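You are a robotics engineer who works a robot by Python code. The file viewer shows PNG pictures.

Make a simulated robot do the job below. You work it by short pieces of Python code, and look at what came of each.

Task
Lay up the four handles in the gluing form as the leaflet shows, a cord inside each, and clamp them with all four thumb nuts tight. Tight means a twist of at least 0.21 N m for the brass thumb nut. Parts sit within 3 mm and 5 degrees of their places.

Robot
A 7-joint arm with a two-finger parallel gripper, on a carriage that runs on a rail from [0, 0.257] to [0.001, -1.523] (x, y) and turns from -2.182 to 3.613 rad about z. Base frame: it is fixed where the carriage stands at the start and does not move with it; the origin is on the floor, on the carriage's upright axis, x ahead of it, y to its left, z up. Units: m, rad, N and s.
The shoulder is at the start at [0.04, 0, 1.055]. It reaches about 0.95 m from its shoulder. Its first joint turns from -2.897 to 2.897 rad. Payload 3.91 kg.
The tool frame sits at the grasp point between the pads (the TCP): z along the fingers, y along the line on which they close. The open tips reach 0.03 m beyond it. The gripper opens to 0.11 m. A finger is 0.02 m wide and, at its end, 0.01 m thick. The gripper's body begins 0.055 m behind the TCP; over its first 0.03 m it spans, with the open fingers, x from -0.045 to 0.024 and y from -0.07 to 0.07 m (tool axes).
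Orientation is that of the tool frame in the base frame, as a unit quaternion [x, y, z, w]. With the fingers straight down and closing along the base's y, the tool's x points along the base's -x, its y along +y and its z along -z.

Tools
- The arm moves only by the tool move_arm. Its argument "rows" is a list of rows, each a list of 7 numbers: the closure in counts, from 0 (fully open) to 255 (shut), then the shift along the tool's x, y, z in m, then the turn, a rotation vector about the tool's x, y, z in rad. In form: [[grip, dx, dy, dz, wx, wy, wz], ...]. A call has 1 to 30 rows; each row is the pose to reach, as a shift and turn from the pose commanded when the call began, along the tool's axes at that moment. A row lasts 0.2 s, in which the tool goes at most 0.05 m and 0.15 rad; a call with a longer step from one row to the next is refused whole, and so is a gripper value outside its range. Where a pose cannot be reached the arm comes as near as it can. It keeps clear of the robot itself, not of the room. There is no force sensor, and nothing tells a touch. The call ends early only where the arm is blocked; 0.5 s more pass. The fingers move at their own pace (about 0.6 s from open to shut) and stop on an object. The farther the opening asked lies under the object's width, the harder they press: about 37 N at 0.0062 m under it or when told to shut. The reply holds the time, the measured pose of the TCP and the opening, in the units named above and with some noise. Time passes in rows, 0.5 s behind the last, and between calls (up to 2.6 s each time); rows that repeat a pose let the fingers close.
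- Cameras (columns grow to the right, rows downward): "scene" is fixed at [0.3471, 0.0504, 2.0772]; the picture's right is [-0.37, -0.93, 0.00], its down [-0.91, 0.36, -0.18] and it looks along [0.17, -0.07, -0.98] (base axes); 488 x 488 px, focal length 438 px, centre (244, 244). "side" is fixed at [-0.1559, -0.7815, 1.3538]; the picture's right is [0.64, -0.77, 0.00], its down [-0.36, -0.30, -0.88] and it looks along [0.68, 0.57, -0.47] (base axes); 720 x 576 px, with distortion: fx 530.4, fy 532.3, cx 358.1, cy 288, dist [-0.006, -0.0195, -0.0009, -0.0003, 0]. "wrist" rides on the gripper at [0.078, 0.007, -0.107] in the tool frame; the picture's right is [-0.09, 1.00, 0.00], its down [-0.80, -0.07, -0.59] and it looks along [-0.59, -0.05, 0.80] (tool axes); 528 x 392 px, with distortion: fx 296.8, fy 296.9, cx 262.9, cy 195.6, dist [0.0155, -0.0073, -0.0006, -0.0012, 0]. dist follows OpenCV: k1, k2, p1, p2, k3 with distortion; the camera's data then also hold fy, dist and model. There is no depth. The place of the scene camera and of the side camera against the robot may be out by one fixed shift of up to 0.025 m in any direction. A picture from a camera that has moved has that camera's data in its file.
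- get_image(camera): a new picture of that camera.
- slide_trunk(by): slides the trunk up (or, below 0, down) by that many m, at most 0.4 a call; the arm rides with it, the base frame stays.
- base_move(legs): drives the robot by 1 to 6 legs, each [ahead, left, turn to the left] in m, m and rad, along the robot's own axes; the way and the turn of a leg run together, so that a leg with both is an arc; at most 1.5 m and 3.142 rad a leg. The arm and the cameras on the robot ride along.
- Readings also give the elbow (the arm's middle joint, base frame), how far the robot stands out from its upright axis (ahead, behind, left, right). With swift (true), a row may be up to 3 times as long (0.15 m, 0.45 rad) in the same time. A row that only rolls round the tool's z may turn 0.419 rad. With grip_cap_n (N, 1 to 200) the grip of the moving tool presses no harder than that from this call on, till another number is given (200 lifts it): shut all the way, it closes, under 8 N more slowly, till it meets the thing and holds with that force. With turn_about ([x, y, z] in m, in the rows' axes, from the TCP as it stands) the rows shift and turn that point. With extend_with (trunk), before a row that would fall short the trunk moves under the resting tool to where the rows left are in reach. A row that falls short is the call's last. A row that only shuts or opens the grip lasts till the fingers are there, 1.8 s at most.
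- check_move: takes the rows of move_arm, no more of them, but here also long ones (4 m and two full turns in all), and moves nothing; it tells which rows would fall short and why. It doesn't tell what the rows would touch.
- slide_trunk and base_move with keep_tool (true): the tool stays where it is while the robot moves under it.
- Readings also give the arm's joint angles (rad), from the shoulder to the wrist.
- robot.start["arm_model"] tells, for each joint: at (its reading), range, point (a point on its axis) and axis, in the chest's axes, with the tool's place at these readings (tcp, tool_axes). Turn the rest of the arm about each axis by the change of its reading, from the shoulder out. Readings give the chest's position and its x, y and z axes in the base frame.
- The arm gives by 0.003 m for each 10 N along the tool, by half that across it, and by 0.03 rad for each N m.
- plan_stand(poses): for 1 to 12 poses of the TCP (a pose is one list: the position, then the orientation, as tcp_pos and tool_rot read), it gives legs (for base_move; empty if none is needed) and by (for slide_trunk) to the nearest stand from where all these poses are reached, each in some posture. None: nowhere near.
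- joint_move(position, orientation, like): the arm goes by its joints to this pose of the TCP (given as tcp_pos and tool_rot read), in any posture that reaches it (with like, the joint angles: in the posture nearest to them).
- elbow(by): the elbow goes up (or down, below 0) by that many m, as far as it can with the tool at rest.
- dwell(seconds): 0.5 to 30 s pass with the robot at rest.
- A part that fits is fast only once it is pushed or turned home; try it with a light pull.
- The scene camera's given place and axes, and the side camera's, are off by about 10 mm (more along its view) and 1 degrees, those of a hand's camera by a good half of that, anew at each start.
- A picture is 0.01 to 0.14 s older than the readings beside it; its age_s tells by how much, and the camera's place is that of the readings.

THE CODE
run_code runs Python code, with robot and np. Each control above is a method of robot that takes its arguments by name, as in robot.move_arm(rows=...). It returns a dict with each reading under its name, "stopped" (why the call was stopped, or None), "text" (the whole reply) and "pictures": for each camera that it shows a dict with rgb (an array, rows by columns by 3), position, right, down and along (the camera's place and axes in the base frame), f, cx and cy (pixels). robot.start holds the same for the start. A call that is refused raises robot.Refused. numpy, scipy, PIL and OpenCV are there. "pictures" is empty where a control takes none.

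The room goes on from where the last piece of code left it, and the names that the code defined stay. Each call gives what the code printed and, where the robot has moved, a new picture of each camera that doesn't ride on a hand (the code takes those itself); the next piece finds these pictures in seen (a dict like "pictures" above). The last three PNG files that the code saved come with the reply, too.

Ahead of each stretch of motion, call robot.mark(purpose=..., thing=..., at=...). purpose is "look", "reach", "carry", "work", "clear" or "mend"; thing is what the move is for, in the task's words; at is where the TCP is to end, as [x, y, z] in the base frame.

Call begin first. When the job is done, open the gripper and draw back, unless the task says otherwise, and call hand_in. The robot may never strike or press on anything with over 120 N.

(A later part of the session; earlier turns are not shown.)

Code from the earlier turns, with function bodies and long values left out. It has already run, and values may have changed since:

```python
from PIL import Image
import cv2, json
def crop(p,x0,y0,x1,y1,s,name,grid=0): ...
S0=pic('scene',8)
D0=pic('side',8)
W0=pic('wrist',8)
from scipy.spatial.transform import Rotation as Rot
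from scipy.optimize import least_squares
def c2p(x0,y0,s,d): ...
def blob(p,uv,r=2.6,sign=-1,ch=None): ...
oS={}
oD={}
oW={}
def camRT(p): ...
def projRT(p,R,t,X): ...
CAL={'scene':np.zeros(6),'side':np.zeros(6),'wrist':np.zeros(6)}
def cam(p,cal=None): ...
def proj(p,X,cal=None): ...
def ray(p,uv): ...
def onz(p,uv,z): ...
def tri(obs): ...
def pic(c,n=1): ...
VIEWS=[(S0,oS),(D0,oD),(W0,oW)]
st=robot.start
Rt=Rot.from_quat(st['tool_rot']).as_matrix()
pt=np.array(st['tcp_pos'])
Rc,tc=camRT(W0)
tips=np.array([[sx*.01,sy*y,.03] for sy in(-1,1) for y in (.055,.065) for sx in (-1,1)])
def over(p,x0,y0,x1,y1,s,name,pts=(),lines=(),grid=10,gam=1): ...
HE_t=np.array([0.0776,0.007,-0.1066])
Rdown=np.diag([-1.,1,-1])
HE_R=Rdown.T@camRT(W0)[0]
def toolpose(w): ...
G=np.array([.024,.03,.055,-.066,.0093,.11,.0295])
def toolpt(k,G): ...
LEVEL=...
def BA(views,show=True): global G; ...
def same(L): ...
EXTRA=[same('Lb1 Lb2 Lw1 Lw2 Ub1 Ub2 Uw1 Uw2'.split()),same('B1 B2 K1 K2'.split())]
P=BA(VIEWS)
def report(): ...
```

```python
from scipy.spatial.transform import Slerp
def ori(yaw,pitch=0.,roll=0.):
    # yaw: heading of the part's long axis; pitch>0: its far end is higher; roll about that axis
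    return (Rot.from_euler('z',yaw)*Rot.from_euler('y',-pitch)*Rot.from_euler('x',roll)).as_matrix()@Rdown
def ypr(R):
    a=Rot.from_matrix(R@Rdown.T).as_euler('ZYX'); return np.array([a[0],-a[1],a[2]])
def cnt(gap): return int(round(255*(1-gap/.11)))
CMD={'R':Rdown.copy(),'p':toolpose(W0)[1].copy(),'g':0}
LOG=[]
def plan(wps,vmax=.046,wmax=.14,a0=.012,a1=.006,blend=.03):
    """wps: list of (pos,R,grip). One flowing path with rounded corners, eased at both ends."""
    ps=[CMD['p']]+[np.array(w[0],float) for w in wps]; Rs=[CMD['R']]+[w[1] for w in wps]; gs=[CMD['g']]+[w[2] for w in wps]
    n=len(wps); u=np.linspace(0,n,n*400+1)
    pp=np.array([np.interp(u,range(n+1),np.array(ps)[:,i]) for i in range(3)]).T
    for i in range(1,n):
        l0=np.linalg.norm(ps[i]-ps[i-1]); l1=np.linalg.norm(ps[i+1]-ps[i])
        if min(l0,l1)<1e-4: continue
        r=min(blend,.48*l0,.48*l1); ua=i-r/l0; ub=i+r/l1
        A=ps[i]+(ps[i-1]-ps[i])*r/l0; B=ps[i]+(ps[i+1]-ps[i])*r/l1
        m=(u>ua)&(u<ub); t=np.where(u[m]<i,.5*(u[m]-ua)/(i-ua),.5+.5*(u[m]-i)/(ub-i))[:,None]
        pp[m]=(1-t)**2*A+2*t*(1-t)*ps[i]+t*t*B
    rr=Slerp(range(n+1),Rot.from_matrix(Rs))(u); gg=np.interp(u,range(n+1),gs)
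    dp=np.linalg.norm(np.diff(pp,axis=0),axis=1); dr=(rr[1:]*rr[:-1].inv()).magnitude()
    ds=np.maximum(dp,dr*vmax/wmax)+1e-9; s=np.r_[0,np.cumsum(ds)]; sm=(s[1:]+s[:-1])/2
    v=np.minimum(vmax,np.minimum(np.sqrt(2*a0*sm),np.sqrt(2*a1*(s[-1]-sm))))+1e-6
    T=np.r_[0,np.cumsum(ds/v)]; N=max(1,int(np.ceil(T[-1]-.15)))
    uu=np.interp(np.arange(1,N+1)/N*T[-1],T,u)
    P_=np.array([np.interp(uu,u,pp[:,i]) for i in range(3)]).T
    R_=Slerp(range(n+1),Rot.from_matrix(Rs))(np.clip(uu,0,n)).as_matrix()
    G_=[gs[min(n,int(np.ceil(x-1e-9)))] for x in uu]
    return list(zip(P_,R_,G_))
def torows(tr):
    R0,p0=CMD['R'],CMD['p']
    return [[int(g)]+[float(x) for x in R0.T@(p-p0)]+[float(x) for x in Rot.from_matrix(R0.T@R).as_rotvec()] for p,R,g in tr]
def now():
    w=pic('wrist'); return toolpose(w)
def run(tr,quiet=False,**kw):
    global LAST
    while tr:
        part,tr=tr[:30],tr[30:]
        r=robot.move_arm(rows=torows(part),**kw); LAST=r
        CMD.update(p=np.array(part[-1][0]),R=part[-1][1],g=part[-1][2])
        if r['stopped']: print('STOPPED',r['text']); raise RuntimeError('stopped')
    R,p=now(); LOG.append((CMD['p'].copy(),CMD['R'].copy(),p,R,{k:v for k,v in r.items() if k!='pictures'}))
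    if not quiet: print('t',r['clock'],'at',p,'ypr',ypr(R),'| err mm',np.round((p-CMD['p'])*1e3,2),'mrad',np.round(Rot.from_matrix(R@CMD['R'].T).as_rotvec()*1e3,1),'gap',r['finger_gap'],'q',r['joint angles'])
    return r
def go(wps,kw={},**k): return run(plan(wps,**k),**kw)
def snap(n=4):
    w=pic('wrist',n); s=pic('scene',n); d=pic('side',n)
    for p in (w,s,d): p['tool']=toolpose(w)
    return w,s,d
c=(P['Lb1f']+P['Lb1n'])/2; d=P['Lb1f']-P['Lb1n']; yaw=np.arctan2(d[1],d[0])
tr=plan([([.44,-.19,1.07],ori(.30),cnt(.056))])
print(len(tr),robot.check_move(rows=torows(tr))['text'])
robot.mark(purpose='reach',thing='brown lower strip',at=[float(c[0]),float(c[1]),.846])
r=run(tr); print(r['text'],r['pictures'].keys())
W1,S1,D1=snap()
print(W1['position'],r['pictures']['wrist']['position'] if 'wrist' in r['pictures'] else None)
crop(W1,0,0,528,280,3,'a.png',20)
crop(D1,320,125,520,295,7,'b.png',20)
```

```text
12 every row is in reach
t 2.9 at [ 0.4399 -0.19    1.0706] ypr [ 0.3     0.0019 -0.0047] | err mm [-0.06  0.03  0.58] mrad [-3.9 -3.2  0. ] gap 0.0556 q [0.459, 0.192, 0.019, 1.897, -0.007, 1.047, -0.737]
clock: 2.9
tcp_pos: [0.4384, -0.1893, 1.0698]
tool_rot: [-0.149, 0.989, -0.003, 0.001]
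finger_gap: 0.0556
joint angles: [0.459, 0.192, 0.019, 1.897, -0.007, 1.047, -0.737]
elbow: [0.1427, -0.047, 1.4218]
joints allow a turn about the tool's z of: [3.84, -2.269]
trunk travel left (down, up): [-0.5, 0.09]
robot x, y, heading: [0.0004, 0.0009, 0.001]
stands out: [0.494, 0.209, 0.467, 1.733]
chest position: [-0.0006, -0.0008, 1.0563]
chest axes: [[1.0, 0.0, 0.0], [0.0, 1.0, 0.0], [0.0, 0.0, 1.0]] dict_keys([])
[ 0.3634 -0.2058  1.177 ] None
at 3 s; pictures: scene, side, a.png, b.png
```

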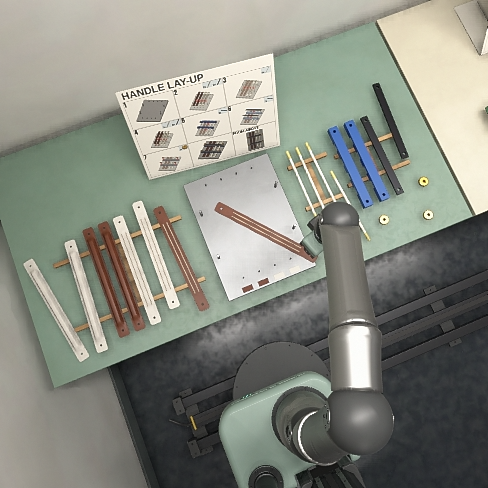

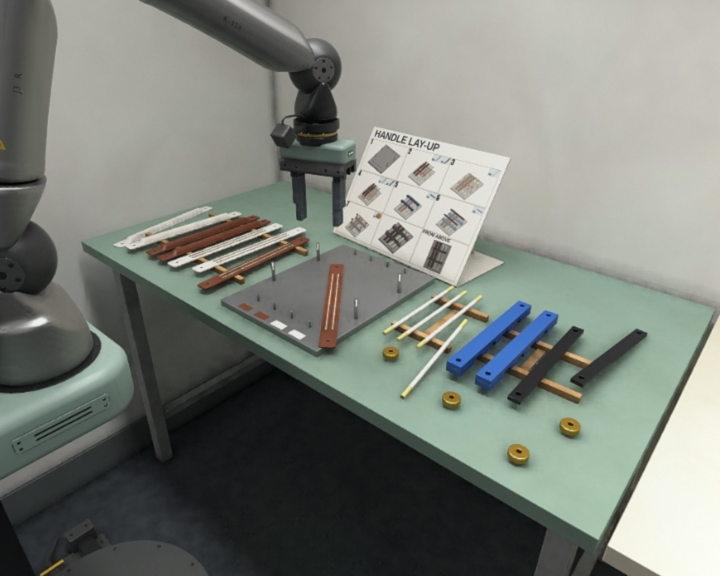

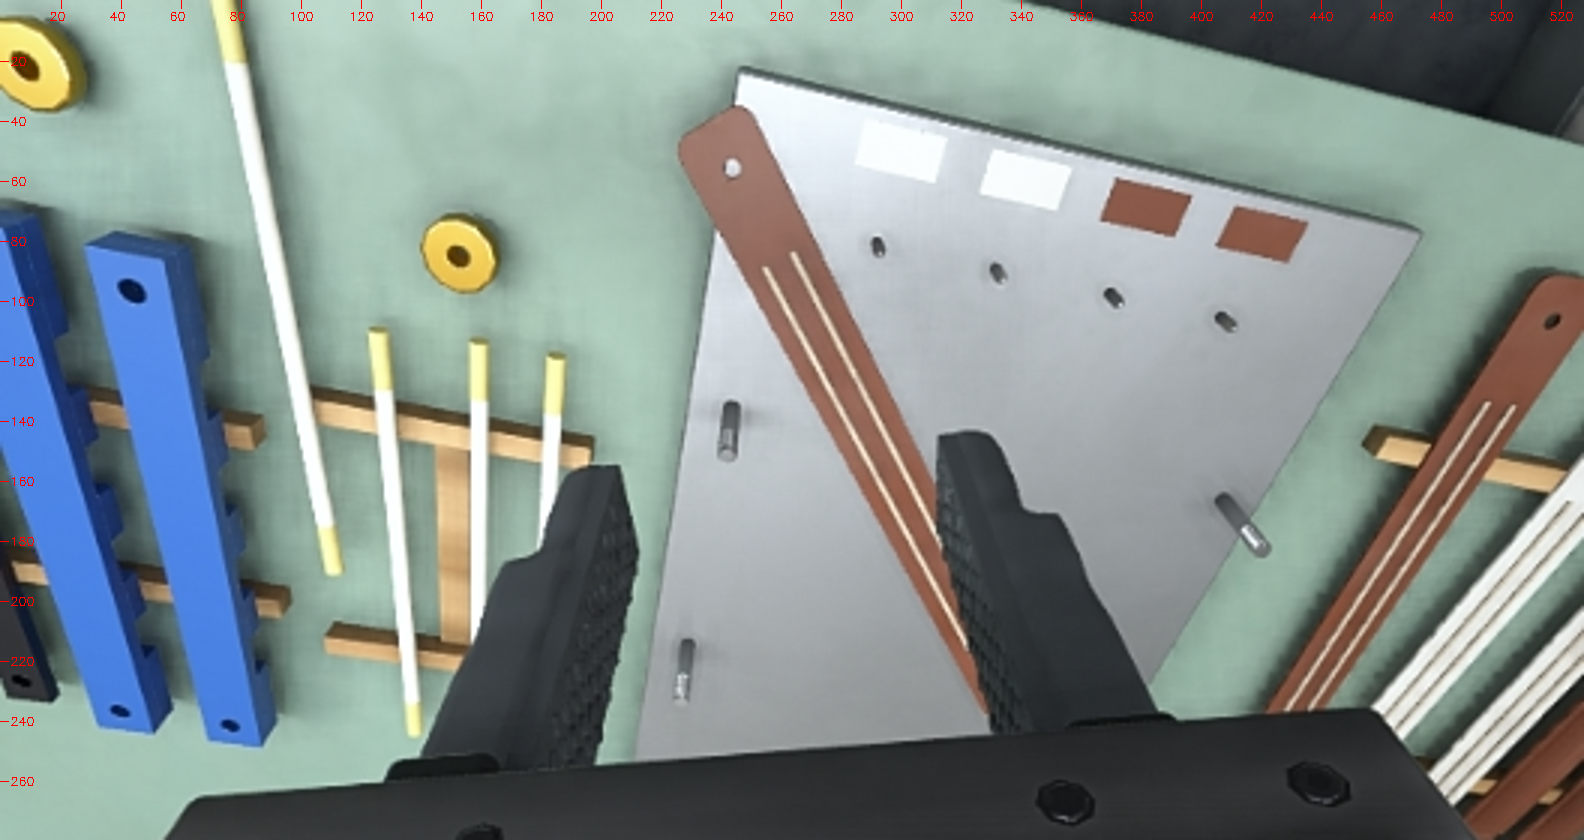

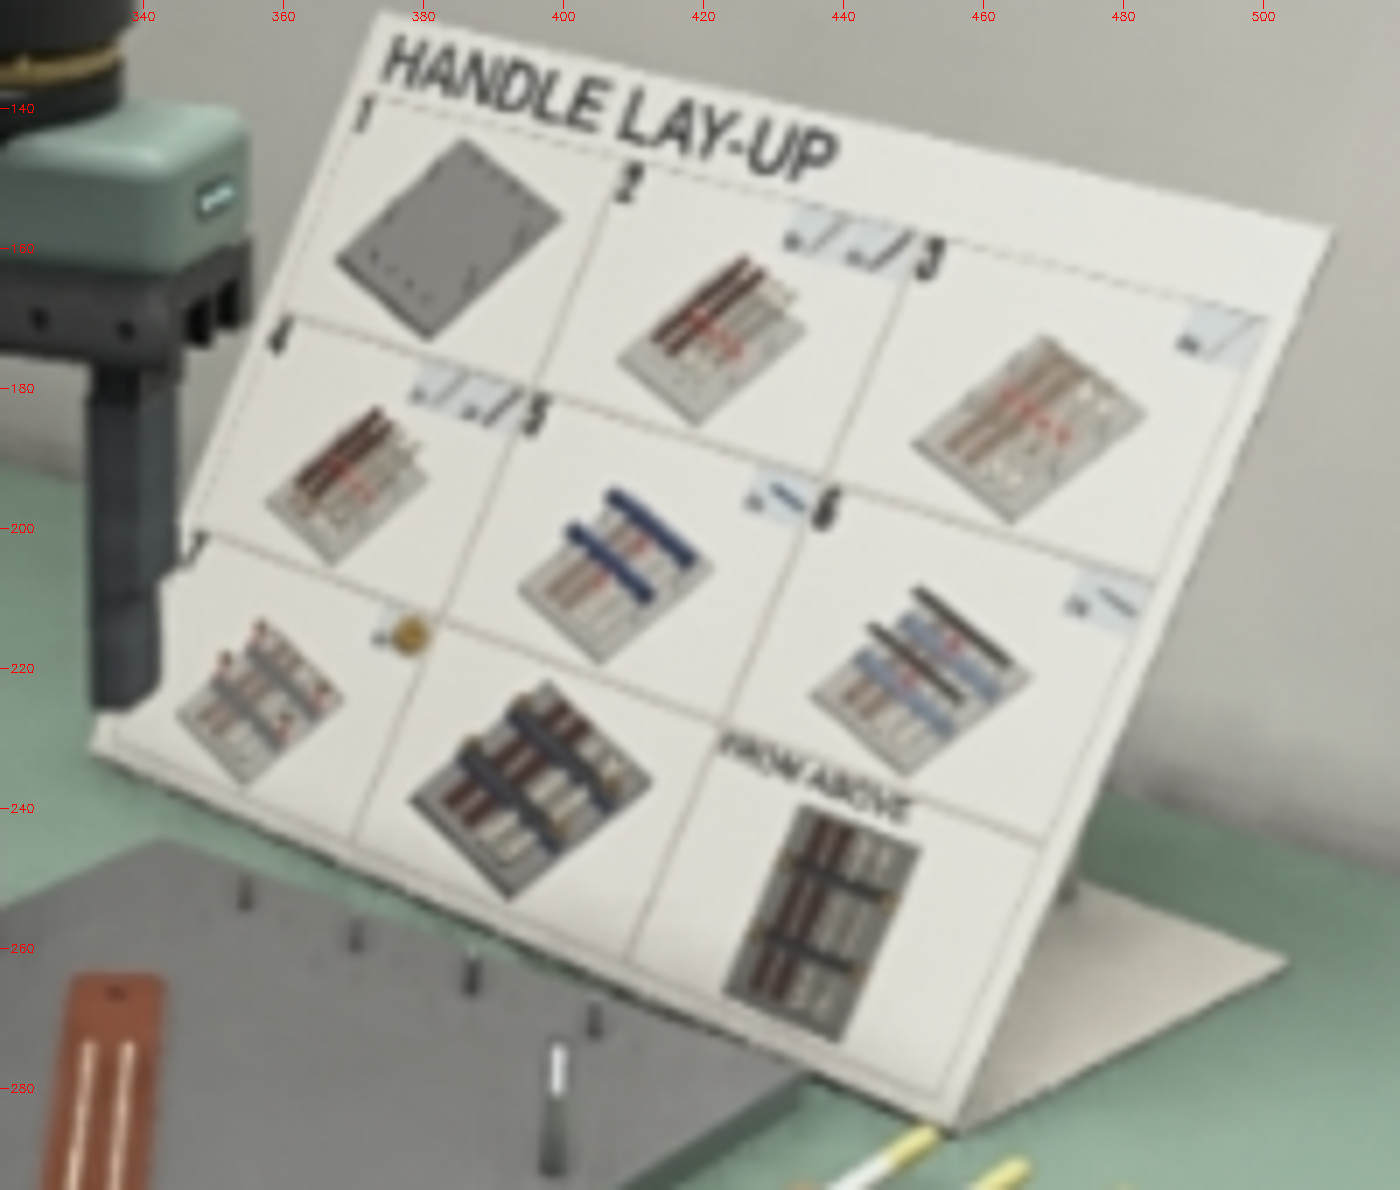

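```python
go([([c[0]-.012,c[1]-.010,.985],ori(yaw),cnt(.056))])
W2,S2,D2=snap()
crop(W2,0,0,528,280,3,'a.png',20)
```

```text
t 5.2 at [ 0.5367 -0.125   0.9834] ypr [ 0.6894 -0.0022  0.0002] | err mm [-0.32  0.6  -1.57] mrad [-1.2  1.9 -2. ] gap 0.0556 q [0.346, 0.464, 0.126, 1.759, -0.07, 0.923, -0.878]
at 5 s; pictures: scene, side, a.png
```

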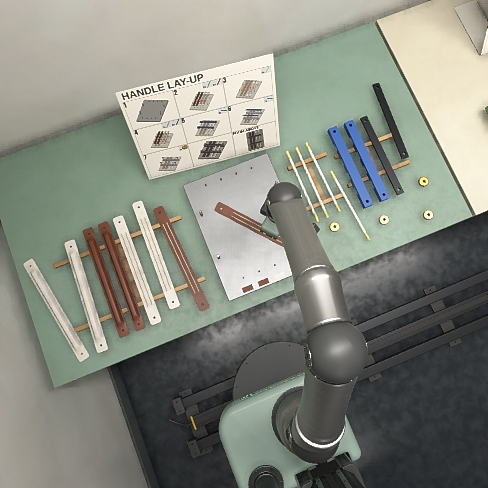

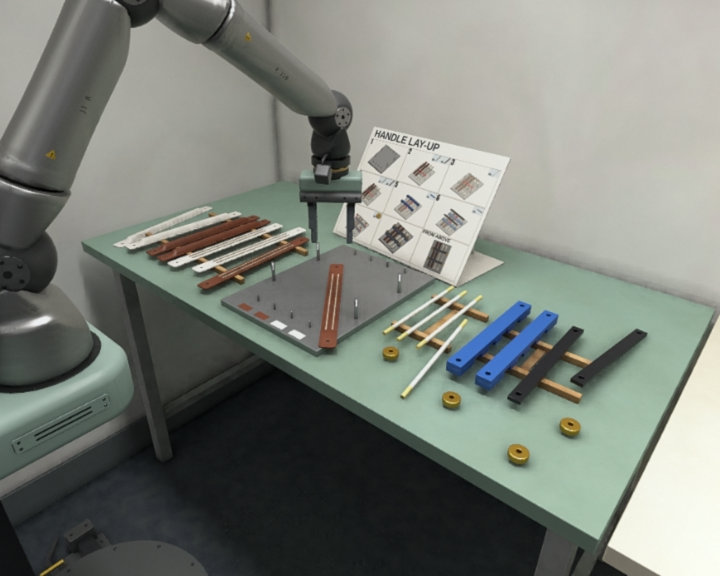

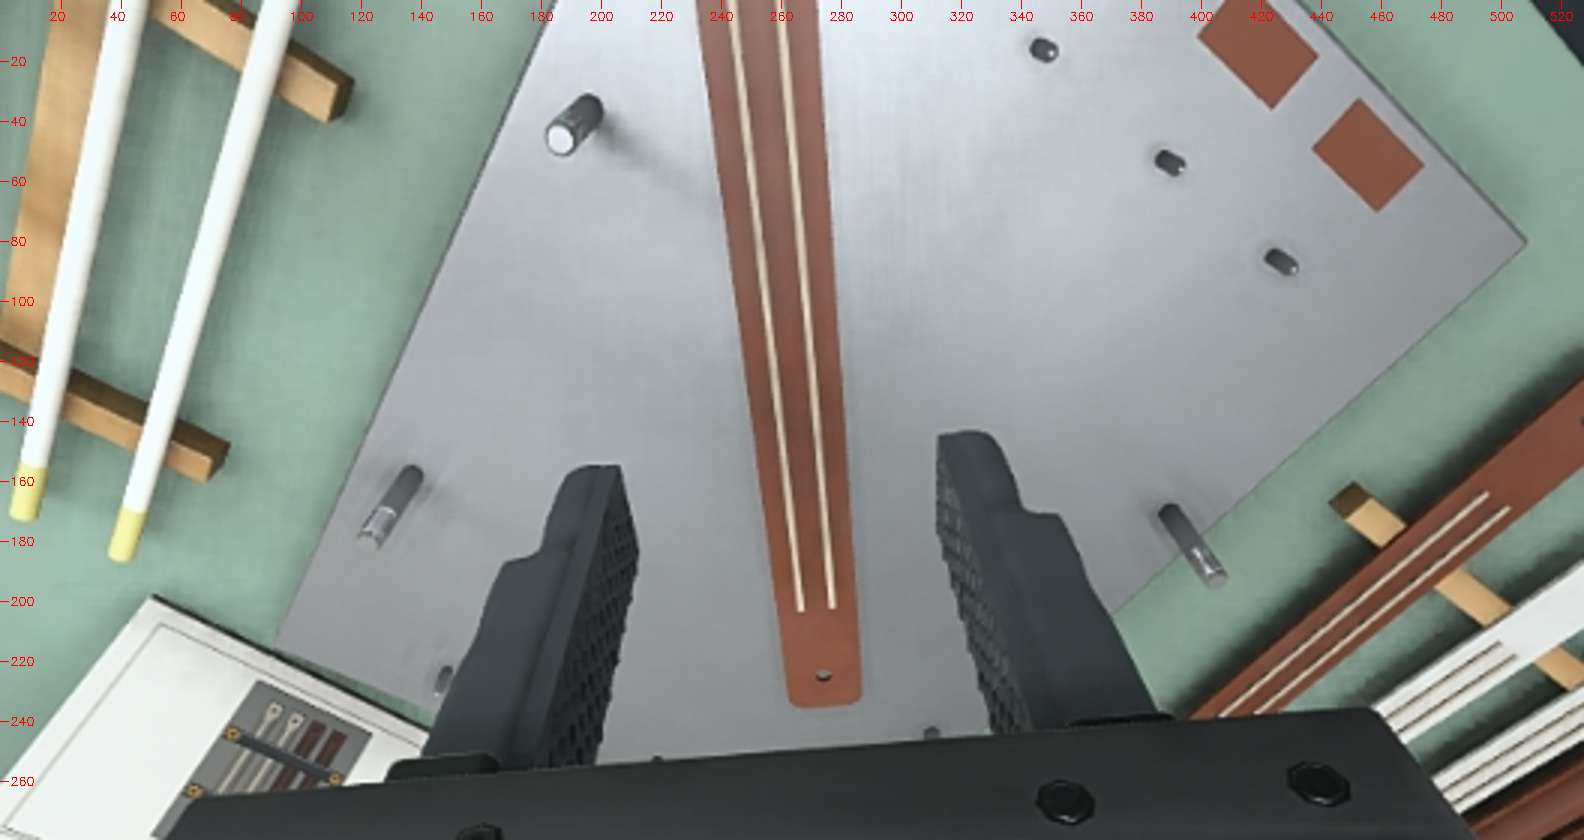

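```python
from scipy import ndimage as ndi
def seg(p,uv,r,tgt=None):
    """centroid of the spot that differs from its surrounding ring"""
    im=p['rgb'].astype(float); u,v=uv
    for it in range(3):
        R=int(r+3); x0=int(round(u))-R; y0=int(round(v))-R
        Y,X=np.mgrid[y0:y0+2*R+1,x0:x0+2*R+1]; A=im[np.clip(Y,0,im.shape[0]-1),np.clip(X,0,im.shape[1]-1)]
        d=np.hypot(X-u,Y-v); bg=np.median(A[(d>r-.3)&(d<r+1)],0)
        w=np.linalg.norm(A-bg,axis=2)*np.clip(r+.5-d,0,1); m=np.percentile(w[d<r],90)
        w=np.clip((w/m-.2)/.45,0,1)
        u=(w*X).sum()/w.sum(); v=(w*Y).sum()/w.sum()
    return np.array([u,v])
def patch(p,X,hx=.007,hy=.015,yaw=0.):
    """centre of a flat patch, from a rectified view"""
    g=np.arange(-.024,.0241,.0004); XX,YY=np.meshgrid(g*.55,g,indexing='ij')
    for it in range(2):
        Q=np.c_[XX.ravel()+X[0],YY.ravel()+X[1],np.full(XX.size,X[2])]; uv=proj(p,Q)
        A=np.stack([ndi.map_coordinates(p['rgb'][...,c].astype(float),[uv[:,1],uv[:,0]],order=1,mode='nearest') for c in range(3)],1)
        ins=(abs(XX.ravel())<.003)&(abs(YY.ravel())<.008); out=(abs(YY.ravel())>.019)&(abs(YY.ravel())<.023)&(abs(XX.ravel())<.008)
        a=np.median(A[ins],0); b=np.median(A[out],0); w=np.clip((((A-b)@(a-b))/((a-b)@(a-b))-.3)/.4,0,1)*(abs(XX.ravel())<.0105)
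        X=(w[:,None]*Q).sum(0)/w.sum()
    return proj(p,X)[0]
def montage(items,name,h=14,s=8,cols=7,gam=1):
    tiles=[]
    for p,lab,uv,*more in items:
        x0=int(round(uv[0]))-h; y0=int(round(uv[1]))-h
        im=np.pad(p['rgb'],((60,60),(60,60),(0,0)))[max(0,y0+60):y0+60+2*h,max(0,x0+60):x0+60+2*h]
        if im.shape[:2]!=(2*h,2*h): im=np.zeros((2*h,2*h,3),np.uint8)
        a=cv2.resize((255*(im/255.)**gam).astype(np.uint8),None,fx=s,fy=s,interpolation=cv2.INTER_CUBIC)
        T=lambda q:(np.asarray(q)+.5-[x0,y0])*s
        if not more: cv2.circle(a,tuple((T(uv)*16).astype(int)),32,(255,0,255),1,cv2.LINE_AA,4)
        for L in more: cv2.polylines(a,[(T(L)*16).astype(np.int32)],False,(255,0,255),1,cv2.LINE_AA,4)
        cv2.putText(a,f'{lab} {x0},{y0}',(3,13),0,.42,(0,90,255),1); a[-1]=0; a[:,-1]=0; tiles.append(a)
    while len(tiles)%cols: tiles.append(tiles[0]*0)
    Image.fromarray(np.vstack([np.hstack(tiles[i:i+cols]) for i in range(0,len(tiles),cols)])).save(name)
o1=c2p(0,0,3,dict(Lb1n=(732,167),N1=(458,256),N2=(25,65),B1n=(131,290),B1f=(230,724),B2f=(120,710),K1f=(21,680),Lb2n=(1552,320)))
for k in o1: o1[k]=seg(W1,o1[k],{'L':5,'N':7,'B':6,'K':5}[k[0]] if k!='N2' else 8)
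for i in range(4): o1[f'sw{i}']=patch(W1,P[f'sw{i}'])
o1.update(c2p(0,0,3,dict(cNR=(739,72),cNL=(1419,235))))
o2={'Lb1f':seg(W2,(274,224.5),4.5),'sw0':patch(W2,P['sw0'])}
o2.update(c2p(0,0,3,dict(cNL=(1526,241),cFR=(272,645))))
for i in range(4): oD[f'sw{i}']=patch(D0,P[f'sw{i}'])
for i in range(2): oS[f'sw{i}']=patch(S0,P[f'sw{i}'])
for i in (1,2,3): oW[f'sw{i}']=patch(W0,P[f'sw{i}'])
VIEWS=[(S0,oS),(D0,oD),(W0,oW),(W1,o1),(W2,o2)]
P=BA(VIEWS); report()
montage([(W1,k,o1[k]) for k in o1]+[(W2,k,o2[k]) for k in o2],'a.png')
for k in 'Lb1 B1'.split(): print(k,np.linalg.norm(P[k+'f']-P[k+'n']))
```

```text
{'scene': array([-0.0069, -0.0009, -0.0268, -0.0173,  0.0125,  0.0059]), 'side': array([-0.0006, -0.0141,  0.016 , -0.0101, -0.005 , -0.0122]), 'wrist': array([-0.0007, -0.001 , -0.0074,  0.0053,  0.0101,  0.0142])} [ 0.0221  0.0252  0.0459 -0.0628  0.0095  0.1103  0.0296] rms 0.7391688901045792 
sd wrist [0.0001 0.0005 0.0008 0.0015 0.0011 0.0009] sd pt [0.0005 0.0005 0.001 ]
B1f [ 0.761  -0.4285  0.8319] [ 0.  -0.2] [-0.  -0.2] [-0.  -0.3]
B1n [ 0.5209 -0.4284  0.8319] [-0.1 -0.1] [ 0. -0.] [-0.   0.2] [ 0.  -0.2]
B2f [ 0.7606 -0.4833  0.8319] [ 0.  -0.1] [ 0.1 -0.1] [ 0.1 -0.1]
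B2n [ 0.5206 -0.4835  0.8319] [-0.   0.1] [-0.  0.] [-0.  0.]
K1f [ 0.7606 -0.538   0.8203] [0.2 0.4] [0.2 0.1] [0.2 0.1]
K1n [ 0.5205 -0.5381  0.8203] [ 0.1 -0.2] [-0.  -0.2] [-0.1 -0.3]
K2f [ 0.8552 -0.6279  0.8068] [0.1 0.1] [-0. -0.]
K2n [ 0.6175 -0.6     0.8261] [ 0.1 -0.3] [-0.1  0.1] [0.1 0.1]
Lb1f [ 0.6678 -0.0145  0.8148] [-0.2  0.2] [-0.3  0.4] [-0.2  1. ]
Lb1n [ 0.4337 -0.2092  0.8149] [ 0.2 -0. ] [-0.1  0.7] [0.3 0.1] [-0.2 -0. ]
Lb2f [0.727  0.1609 0.814 ] [-0.  -0.2] [ 0.  -0.3]
Lb2n [0.4232 0.1414 0.8141] [-0.1 -0. ] [ 0. -0.] [-0.  -0.2]
Lw1f [0.766  0.2139 0.8141] [-0.1  0.1] [ 0.3 -0.1]
Lw1n [0.4616 0.2184 0.8141] [0.1 0.1] [-0.1  0. ]
Lw2f [0.7449 0.2829 0.8141] [ 0.1 -0. ] [-0.2  0.6]
Lw2n [0.4403 0.2843 0.8141] [-0.1 -0. ] [ 0.2 -0.1]
N1 [ 0.4888 -0.3114  0.8128] [-0.1  0.1] [-0.1 -0. ] [0.2 0.2] [-0.2 -0.1]
N2 [ 0.4526 -0.4594  0.8129] [-0.2 -0. ] [0.1 0.1] [0.1 0.2] [-0.  -0.1]
N3 [ 0.4154 -0.5909  0.8129] [-0.2 -0. ] [-0.1  0. ] [-0.2  0.1]
N4 [ 0.5154 -0.625   0.8129] [-0.2 -0.1] [-0.   0.2]
Ub1f [0.7448 0.3302 0.8145] [ 0.4 -0. ] [-0.7 -0.2]
Ub1n [0.4403 0.3329 0.8146] [-0.3 -0. ] [0.3 0.2]
Ub2f [0.7449 0.3787 0.8145] [ 0.1 -0.1] [-0.6 -0. ]
Ub2n [0.4403 0.3805 0.8145] [-0.1  0.1] [0.3 0.1]
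Uw1f [0.7287 0.4407 0.8145] [ 0.  -0.1] [-0.2  0.1]
Uw1n [0.4244 0.4519 0.8145] [0.1 0.1] [ 0.1 -0.5]
Uw2f [0.7221 0.5739 0.8012] [ 0.1 -0. ] [-0.2 -0. ]
Uw2n [0.4231 0.5159 0.7992] [-0.1  0.2] [ 0.3 -0. ]
cFL [0.7794 0.0645 0.813 ] [0.1 0.1] [ 0.  -0.2]
cFR [ 0.7769 -0.2111  0.813 ] [0.5 0.6] [-0.   0.3]
cNL [0.4023 0.064  0.813 ] [ 0.7 -0.4] [ 0.1 -0.2] [ 0. -1.] [0.  0.4]
cNR [ 0.4023 -0.2123  0.813 ] [0.3 0.2] [-0.1 -0.5] [0.4 0.1] [-0.3 -0.1]
sw0 [0.4151 0.0021 0.8131] [0.1 0.1] [-0.1  0. ] [-0.2 -0.6] [-0.   0.4]
sw1 [ 0.4156 -0.0477  0.813 ] [-0.1  0. ] [ 0.  -0.1] [0.2 0.1] [-0.2 -0.1]
sw2 [ 0.4154 -0.0979  0.813 ] [0. 0.] [0.2 0.1] [-0.1 -0.1]
sw3 [ 0.4147 -0.1492  0.8132] [0.2 0.3] [-0.5 -0.3] [0.5 0.2]
side @s+b [-0.1  0.2]
side @s+a [-0.  -0.4]
side @s-a [0.1 0. ]
side @s-b [-0.  -0.3]
side @t++ [ 0.1 -0.1]
side @t-+ [ 0.3 -0. ]
wrist @s-b [0.2 0.2]
wrist @s-a [ 0.2 -0. ]
wrist @s+a [ 0.1 -0.2]
wrist @s+b [ 0.1 -0.1]
wrist @t+- [-0.2  0.2]
wrist @t-- [-0.2 -0.7]
wrist @t++ [-0.2  0. ]
wrist @t-+ [-0.6  0.5]
Lb1 0.3044460335145423
B1 0.2400706066370642
at 5 s; pictures: a.png
```

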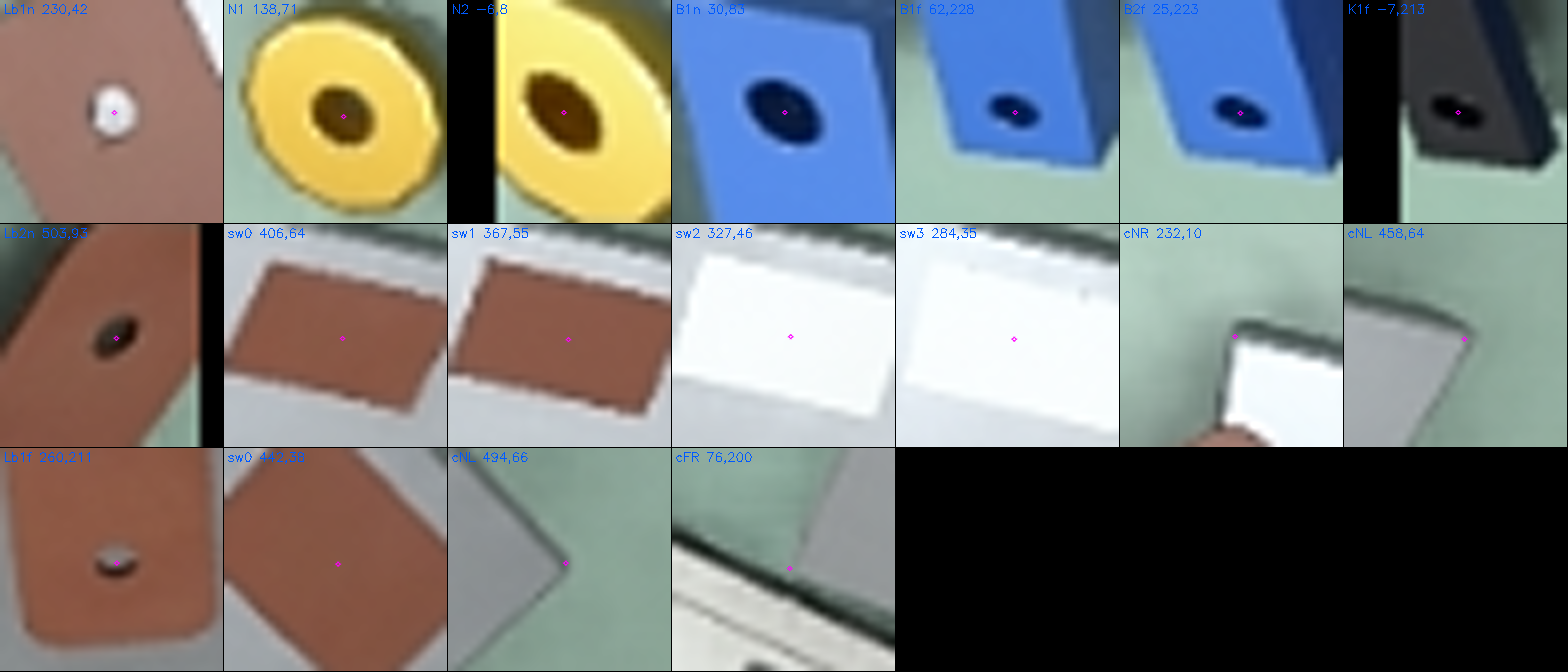

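```python
it=[(W1,'p',(u/3,v/3)) for u,v in [(878,246),(997,272),(1113,297),(1225,321),(730,430),(1243,523),(684,670)]]+[(W2,'p',(u/3,v/3)) for u,v in [(1043,50),(1170,162),(1281,262),(574,125),(392,507),(1192,545),(443,680)]]
montage([(p,l,uv,[uv,uv]) for p,l,uv in it],'a.png',h=18,s=9,cols=5)
crop(W2,30,205,140,280,12,'b.png')
for L in LOG: print(np.array(L[4]['tcp_pos'])-L[2],Rot.from_matrix(Rot.from_quat(L[4]['tool_rot']).as_matrix()@L[3].T).as_rotvec())
```

```text
[-0.0015  0.0007 -0.0008] [-0.0017  0.0003 -0.001 ]
[ 0.0007 -0.0008  0.0013] [ 0.0019 -0.0038 -0.0016]
at 5 s; pictures: a.png, b.png
```

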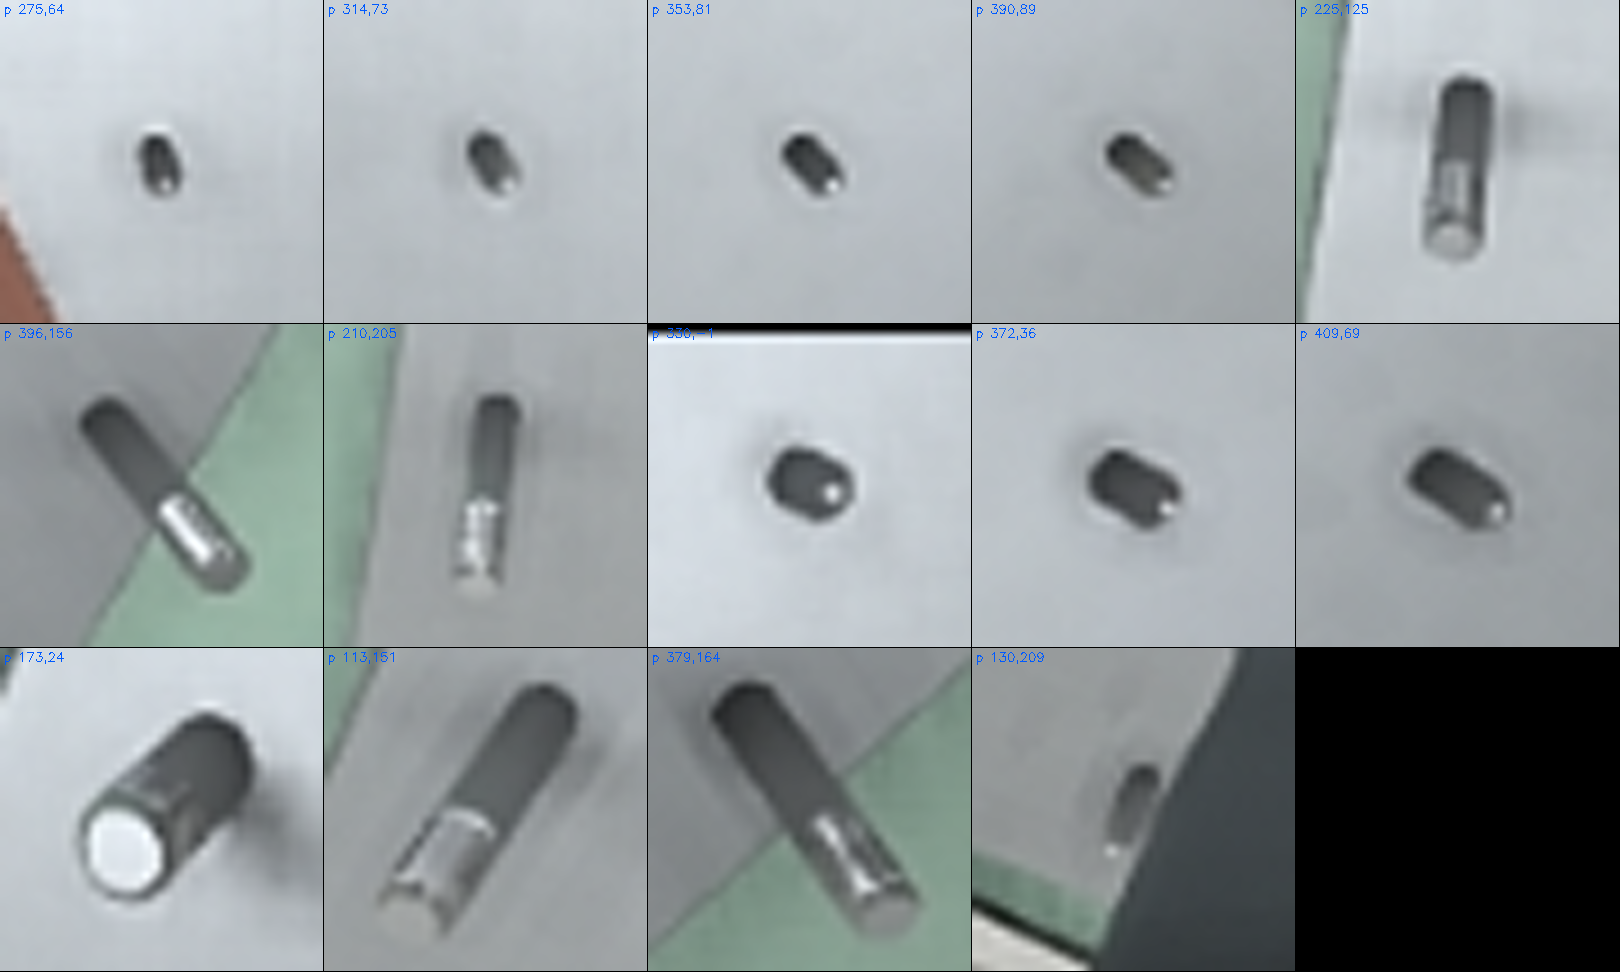

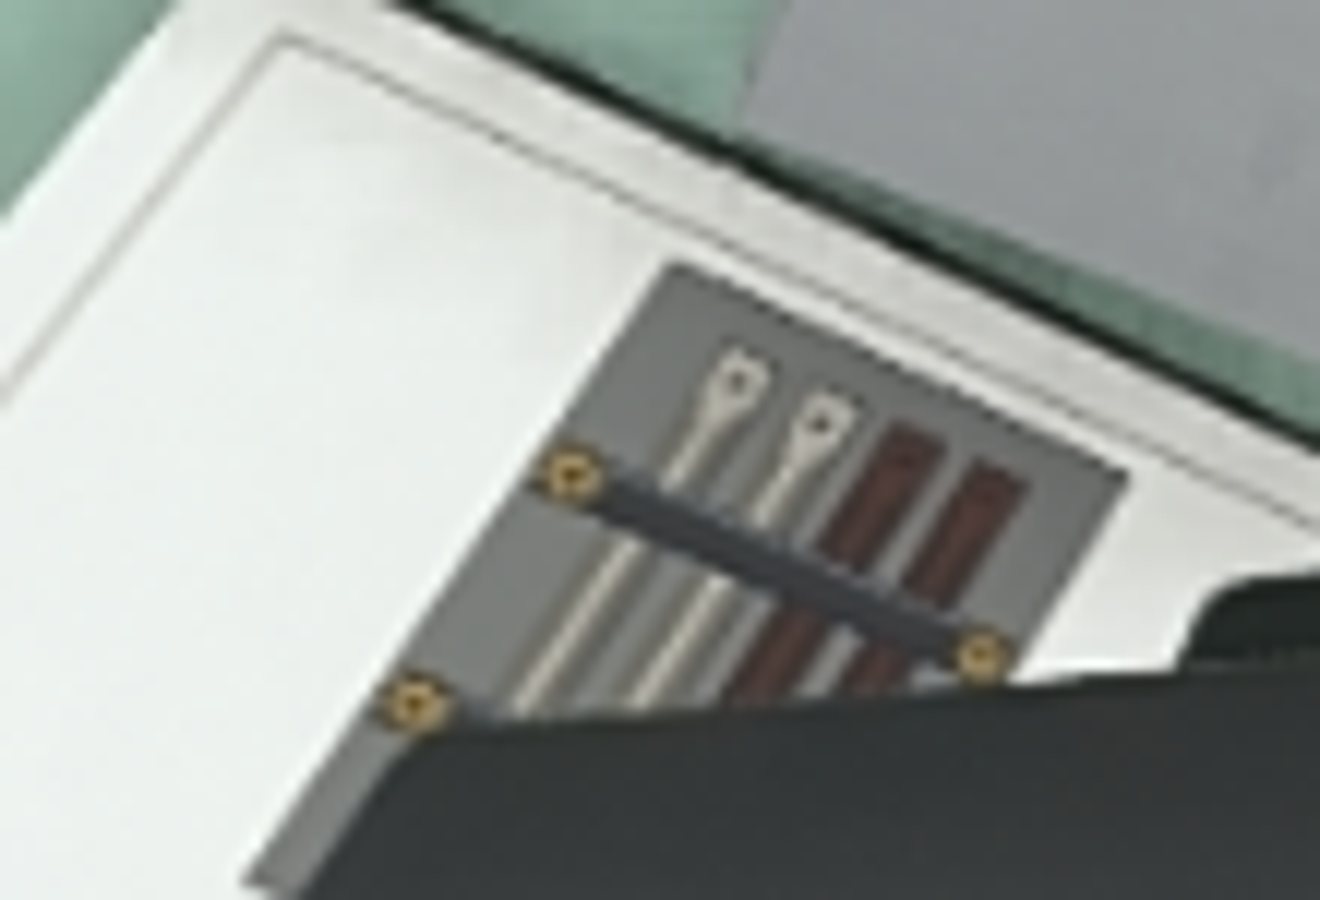

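```python
W2b,S2b,D2b=snap()
for w in (W2,W2b): print(w['position'],w['right'],w['down'],w['age_s'],w['tool'][1],ypr(w['tool'][0]))
print(CMD['p'],ypr(CMD['R']))
print(seg(W2b,o2['Lb1f'],4.5)-o2['Lb1f'],patch(W2b,P['sw0'])-o2['sw0'])
AM=robot.start['arm_model']
def fk(q):
    R=np.eye(3); t=np.zeros(3)
    for i in range(7):
        Ri=Rot.from_rotvec(np.array(AM['axis'][i])/np.linalg.norm(AM['axis'][i])*(q[i]-AM['at'][i])).as_matrix(); pi=np.array(AM['point'][i])
        t=t+R@(pi-Ri@pi); R=R@Ri
    return R@np.array(AM['tool_axes']).T,R@np.array(AM['tcp'])+t+[0,0,1.055]
for L in LOG:
    R,p=fk(L[4]['joint angles']); print('cmd',L[0],ypr(L[1]),'\n cam',L[2],ypr(L[3]),'\n fk ',p,ypr(R),'\n rd ',L[4]['tcp_pos'],ypr(Rot.from_quat(L[4]['tool_rot']).as_matrix()))
print({k:v for k,v in seen['side'].items() if k!='rgb'})
```

```text
[ 0.4726 -0.1688  1.0902] [-0.565   0.8251  0.0001] [0.6639 0.4546 0.5938] 0.042 [ 0.5367 -0.125   0.9834] [ 0.6894 -0.0022  0.0002]
[ 0.4726 -0.1688  1.0902] [-0.565   0.8251  0.0001] [0.6639 0.4546 0.5938] 0.042 [ 0.5367 -0.125   0.9834] [ 0.6894 -0.0022  0.0002]
[ 0.537  -0.1256  0.985 ] [ 0.6914 -0.      0.    ]
[-0.0001  0.005 ] [0.0078 0.0139]
cmd [ 0.44 -0.19  1.07] [ 0.3 -0.   0. ] 
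 cam [ 0.4399 -0.19    1.0706] [ 0.3     0.0019 -0.0047] 
 fk  [ 0.4395 -0.1897  1.0703] [ 0.3001  0.0025 -0.0056] 
 rd  [0.4384, -0.1893, 1.0698] [ 0.2991  0.0011 -0.0062]
cmd [ 0.537  -0.1256  0.985 ] [ 0.6914 -0.      0.    ] 
 cam [ 0.5367 -0.125   0.9834] [ 0.6894 -0.0022  0.0002] 
 fk  [ 0.5368 -0.1258  0.9859] [0.6871 0.0003 0.0003] 
 rd  [0.5374, -0.1258, 0.9847] [ 0.6878  0.0019 -0.0007]
{'position': array([-0.1559, -0.7815,  1.3538]), 'right': array([ 0.6429, -0.7659,  0.    ]), 'down': array([-0.358 , -0.3005, -0.8841]), 'along': array([ 0.6771,  0.5684, -0.4674]), 'f': 530.4, 'cx': 358.1, 'cy': 288.0, 'fy': 532.3, 'dist': array([-0.006 , -0.0195, -0.0009, -0.0003,  0.    ]), 'model': 'radial', 'age_s': 0.019}
at 5 s; pictures: none, as the robot has not moved
```

```python
def samp(p,uv):
    if 'fl' not in p: p['fl']=[ndi.spline_filter(p['rgb'][...,c].astype(float)) for c in range(3)]
    return np.stack([ndi.map_coordinates(p['fl'][c],[uv[...,1],uv[...,0]],order=3,prefilter=False,mode='nearest') for c in range(3)],-1)
def edges(p,uv,nr,rng=2.,pol=0):
    t=np.arange(-rng-.5,rng+.51,.1); A=samp(p,uv[:,None]+t[None,:,None]*nr[:,None])
    D=A[:,10:]-A[:,:-10]; tt=t[5:-5]
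    g=np.linalg.norm(D,axis=2) if pol==0 else np.clip(pol*D.sum(2)/1.73,0,None)
    i=g.argmax(1); m=g.max(1); w=np.clip(g-.6*m[:,None],0,None)*(abs(tt[None]-tt[i][:,None])<1.3)
    off=(w*tt).sum(1)/(w.sum(1)+1e-9)
    ok=(m>6)&(i>0)&(i<len(tt)-1)&(uv[:,0]>2)&(uv[:,1]>2)&(uv[:,0]<p['rgb'].shape[1]-3)&(uv[:,1]<p['rgb'].shape[0]-3)
    return off,ok,m
def nrm(p,X,T,C):
    uv=proj(p,X); d=proj(p,X+T*1e-4)-uv; n=np.c_[d[:,1],-d[:,0]]; n/=np.linalg.norm(n,axis=1)[:,None]
    s=np.sign(((uv-proj(p,C))*n).sum(1)); return uv,n*s[:,None]
def c_cyl(p,B,r,h):
    t=cam(p)[1]; a=np.arctan2(*(t-B)[1::-1]); th=a+np.linspace(-1.3,1.3,9)
    X=[B+r*np.c_[np.cos(th),np.sin(th),0*th]]; T=[np.c_[-np.sin(th),np.cos(th),0*th]]; C=[np.tile(B,(9,1))]
    for s in(-1,1):
        z=np.linspace(.1*h,h,7)[:,None]*[0,0,1]; X.append(B+r*np.array([np.cos(a+s*np.pi/2),np.sin(a+s*np.pi/2),0])+z); T.append(np.tile([0,0,1.],(7,1))); C.append(B+z)
    return nrm(p,np.vstack(X),np.vstack(T),np.vstack(C))
def c_circ(p,B,r,n=24):
    th=np.arange(n)*2*np.pi/n; return nrm(p,B+r*np.c_[np.cos(th),np.sin(th),0*th],np.c_[-np.sin(th),np.cos(th),0*th],np.tile(B,(n,1)))
def c_rect(p,B,hx,hy,yaw=0):
    R=Rot.from_euler('z',yaw).as_matrix(); s=np.linspace(-.75,.75,9); o=np.ones(9)
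    X=np.vstack([np.c_[s*hx,o*hy,0*o],np.c_[s*hx,-o*hy,0*o],np.c_[o*hx,s*hy,0*o],np.c_[-o*hx,s*hy,0*o]]); T=np.repeat([[1.,0,0],[0,1,0]],18,0)
    return nrm(p,B+X@R.T,T@R.T,np.tile(B,(36,1)))
def fit2d(p,B,cont,rng=2.5,pol=0,uv0=None,dil=True):
    uv,n=cont; b=proj(p,B)[0]; x=np.zeros(3)
    if uv0 is not None: x[:2]=np.array(uv0)-b
    A=np.c_[n,np.ones(len(n))]
    for r in (rng,1.5,1.2):
        off,ok,m=edges(p,uv+x[:2]+x[2]*n,n,r,pol)
        if ok.sum()<6: return None,None,None
        s=least_squares(lambda d:np.r_[(A@d-off)[ok]/.15,(x[2]+d[2])/(1. if dil is True else dil)],np.zeros(3),loss='cauchy'); x+=s.x
    return b+x[:2],x[2],uv+x[:2]+x[2]*n
FM=dict(x=.5905,y=-.0735,z=.813,yaw=0.,hd=.304,pitch=.05,sx=.069,sy=.12,swx=-.175)
def fpt(k,F=None):
    F=F or FM
    if k[:2]=='sw': q=(F['swx'],(1.5-int(k[2]))*F['pitch'],0)
    elif k[0]=='P': q=((1 if k[1]=='f' else -1)*F['hd']/2,(1.5-int(k[2]))*F['pitch'],0)
    elif k[0]=='S': q=((1 if k[1]=='f' else -1)*F['sx'],(1 if k[2]=='L' else -1)*F['sy'],0)
    c,s=np.cos(F['yaw']),np.sin(F['yaw']); return np.array([F['x']+c*q[0]-s*q[1],F['y']+s*q[0]+c*q[1],F['z']+q[2]])
def meas(p,k,rng=3):
    B=fpt(k)
    if k[:2]=='sw': return fit2d(p,B,c_rect(p,B,.0075,.0155,FM['yaw']),rng)
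    if k[0]=='P': return fit2d(p,B,c_cyl(p,B,.0027,.008),rng,1)
    if k[0]=='S': return fit2d(p,B,c_cyl(p,B,.0038,.02),rng,1)
VIS={'W0':'sw1 sw2 sw3 Pn0 Pn1 Pn2 Pn3 SfL','W1':'sw0 sw1 sw2 sw3 Pn0 Pn1 Pn2 Pn3 SnR SnL SfR','W2':'sw0 sw1 Pn0 Pn1 Pn2 SnR SfR SfL Pf3','D0':'sw0 sw1 sw2 sw3 Pn0 Pn1 Pn2 Pn3 Pf0 Pf1 Pf2 Pf3 SnL SfL SnR SfR'}
it=[]
for (nm,p,o) in [('W0',W0,oW),('W1',W1,o1),('W2',W2,o2),('D0',D0,oD)]:
    for k in VIS[nm].split():
        uv,dl,ct=meas(p,k)
        if uv is None: print('none',nm,k); continue
        print(nm,k,np.round(uv-proj(p,fpt(k))[0],2),round(dl,2),onz(p,uv,FM['z'])); o[k]=uv
        it.append((p,nm+k,uv,*[[q,q+.05] for q in ct]))
montage(it,'a.png',h=16,s=6,cols=8)
```

```text
W0 sw1 [ 0.24 -0.07] 0.36 [ 0.4154 -0.0482  0.813 ]
W0 sw2 [ 0.3  -0.19] 0.4 [ 0.4152 -0.0981  0.813 ]
W0 sw3 [ 0.29 -0.07] 0.48 [ 0.4154 -0.148   0.813 ]
none W0 Pn0
W0 Pn1 [-153.85 -100.47] 1.47 [ 0.2649 -0.3105  0.813 ]
none W0 Pn2
none W0 Pn3
W0 SfL [2.69 3.04] 1.61 [0.6691 0.0554 0.813 ]
W1 sw0 [0.77 0.32] 0.44 [0.4157 0.0026 0.813 ]
W1 sw1 [0.7  0.22] 0.48 [ 0.4156 -0.0476  0.813 ]
W1 sw2 [0.61 0.15] 0.49 [ 0.4155 -0.0977  0.813 ]
W1 sw3 [0.62 0.12] 0.48 [ 0.4155 -0.1478  0.813 ]
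none W1 Pn0
none W1 Pn1
none W1 Pn2
none W1 Pn3
none W1 SnR
none W1 SnL
W1 SfR [-0.65  3.34] 0.01 [ 0.6665 -0.1936  0.813 ]
W2 sw0 [ 0.8  -0.42] 0.58 [0.4149 0.0018 0.813 ]
W2 sw1 [ 0.94 -0.35] 0.71 [ 0.4149 -0.0481  0.813 ]
none W2 Pn0
none W2 Pn1
none W2 Pn2
none W2 SnR
W2 SfR [-2.09  7.97] 0.01 [ 0.6699 -0.1919  0.813 ]
none W2 SfL
W2 Pf3 [-1.89  2.1 ] 0.34 [ 0.747  -0.1491  0.813 ]
D0 sw0 [-0.31  0.01] 0.21 [0.4151 0.0019 0.813 ]
D0 sw1 [-0.22 -0.01] 0.24 [ 0.4152 -0.0481  0.813 ]
D0 sw2 [-0.19 -0.11] 0.38 [ 0.4155 -0.0979  0.813 ]
D0 sw3 [-0.23 -0.1 ] 0.39 [ 0.4154 -0.1479  0.813 ]
none D0 Pn0
none D0 Pn1
D0 Pn2 [ 2.26 -2.89] 1.38 [ 0.4487 -0.094   0.813 ]
none D0 Pn3
D0 Pf0 [ 2.87 -1.13] -0.07 [0.7521 0.0005 0.813 ]
D0 Pf1 [ 2.77 -1.03] -0.17 [ 0.7512 -0.0499  0.813 ]
D0 Pf2 [ 2.74 -1.18] -0.15 [ 0.7516 -0.0995  0.813 ]
D0 Pf3 [-0.55  0.49] -0.3 [ 0.7397 -0.149   0.813 ]
D0 SnL [ 1.04 -2.96] 1.93 [0.5324 0.0555 0.813 ]
none D0 SfL
none D0 SnR
D0 SfR [ 2.86 -1.86] -0.14 [ 0.67   -0.1932  0.813 ]
at 5 s; pictures: a.png
```

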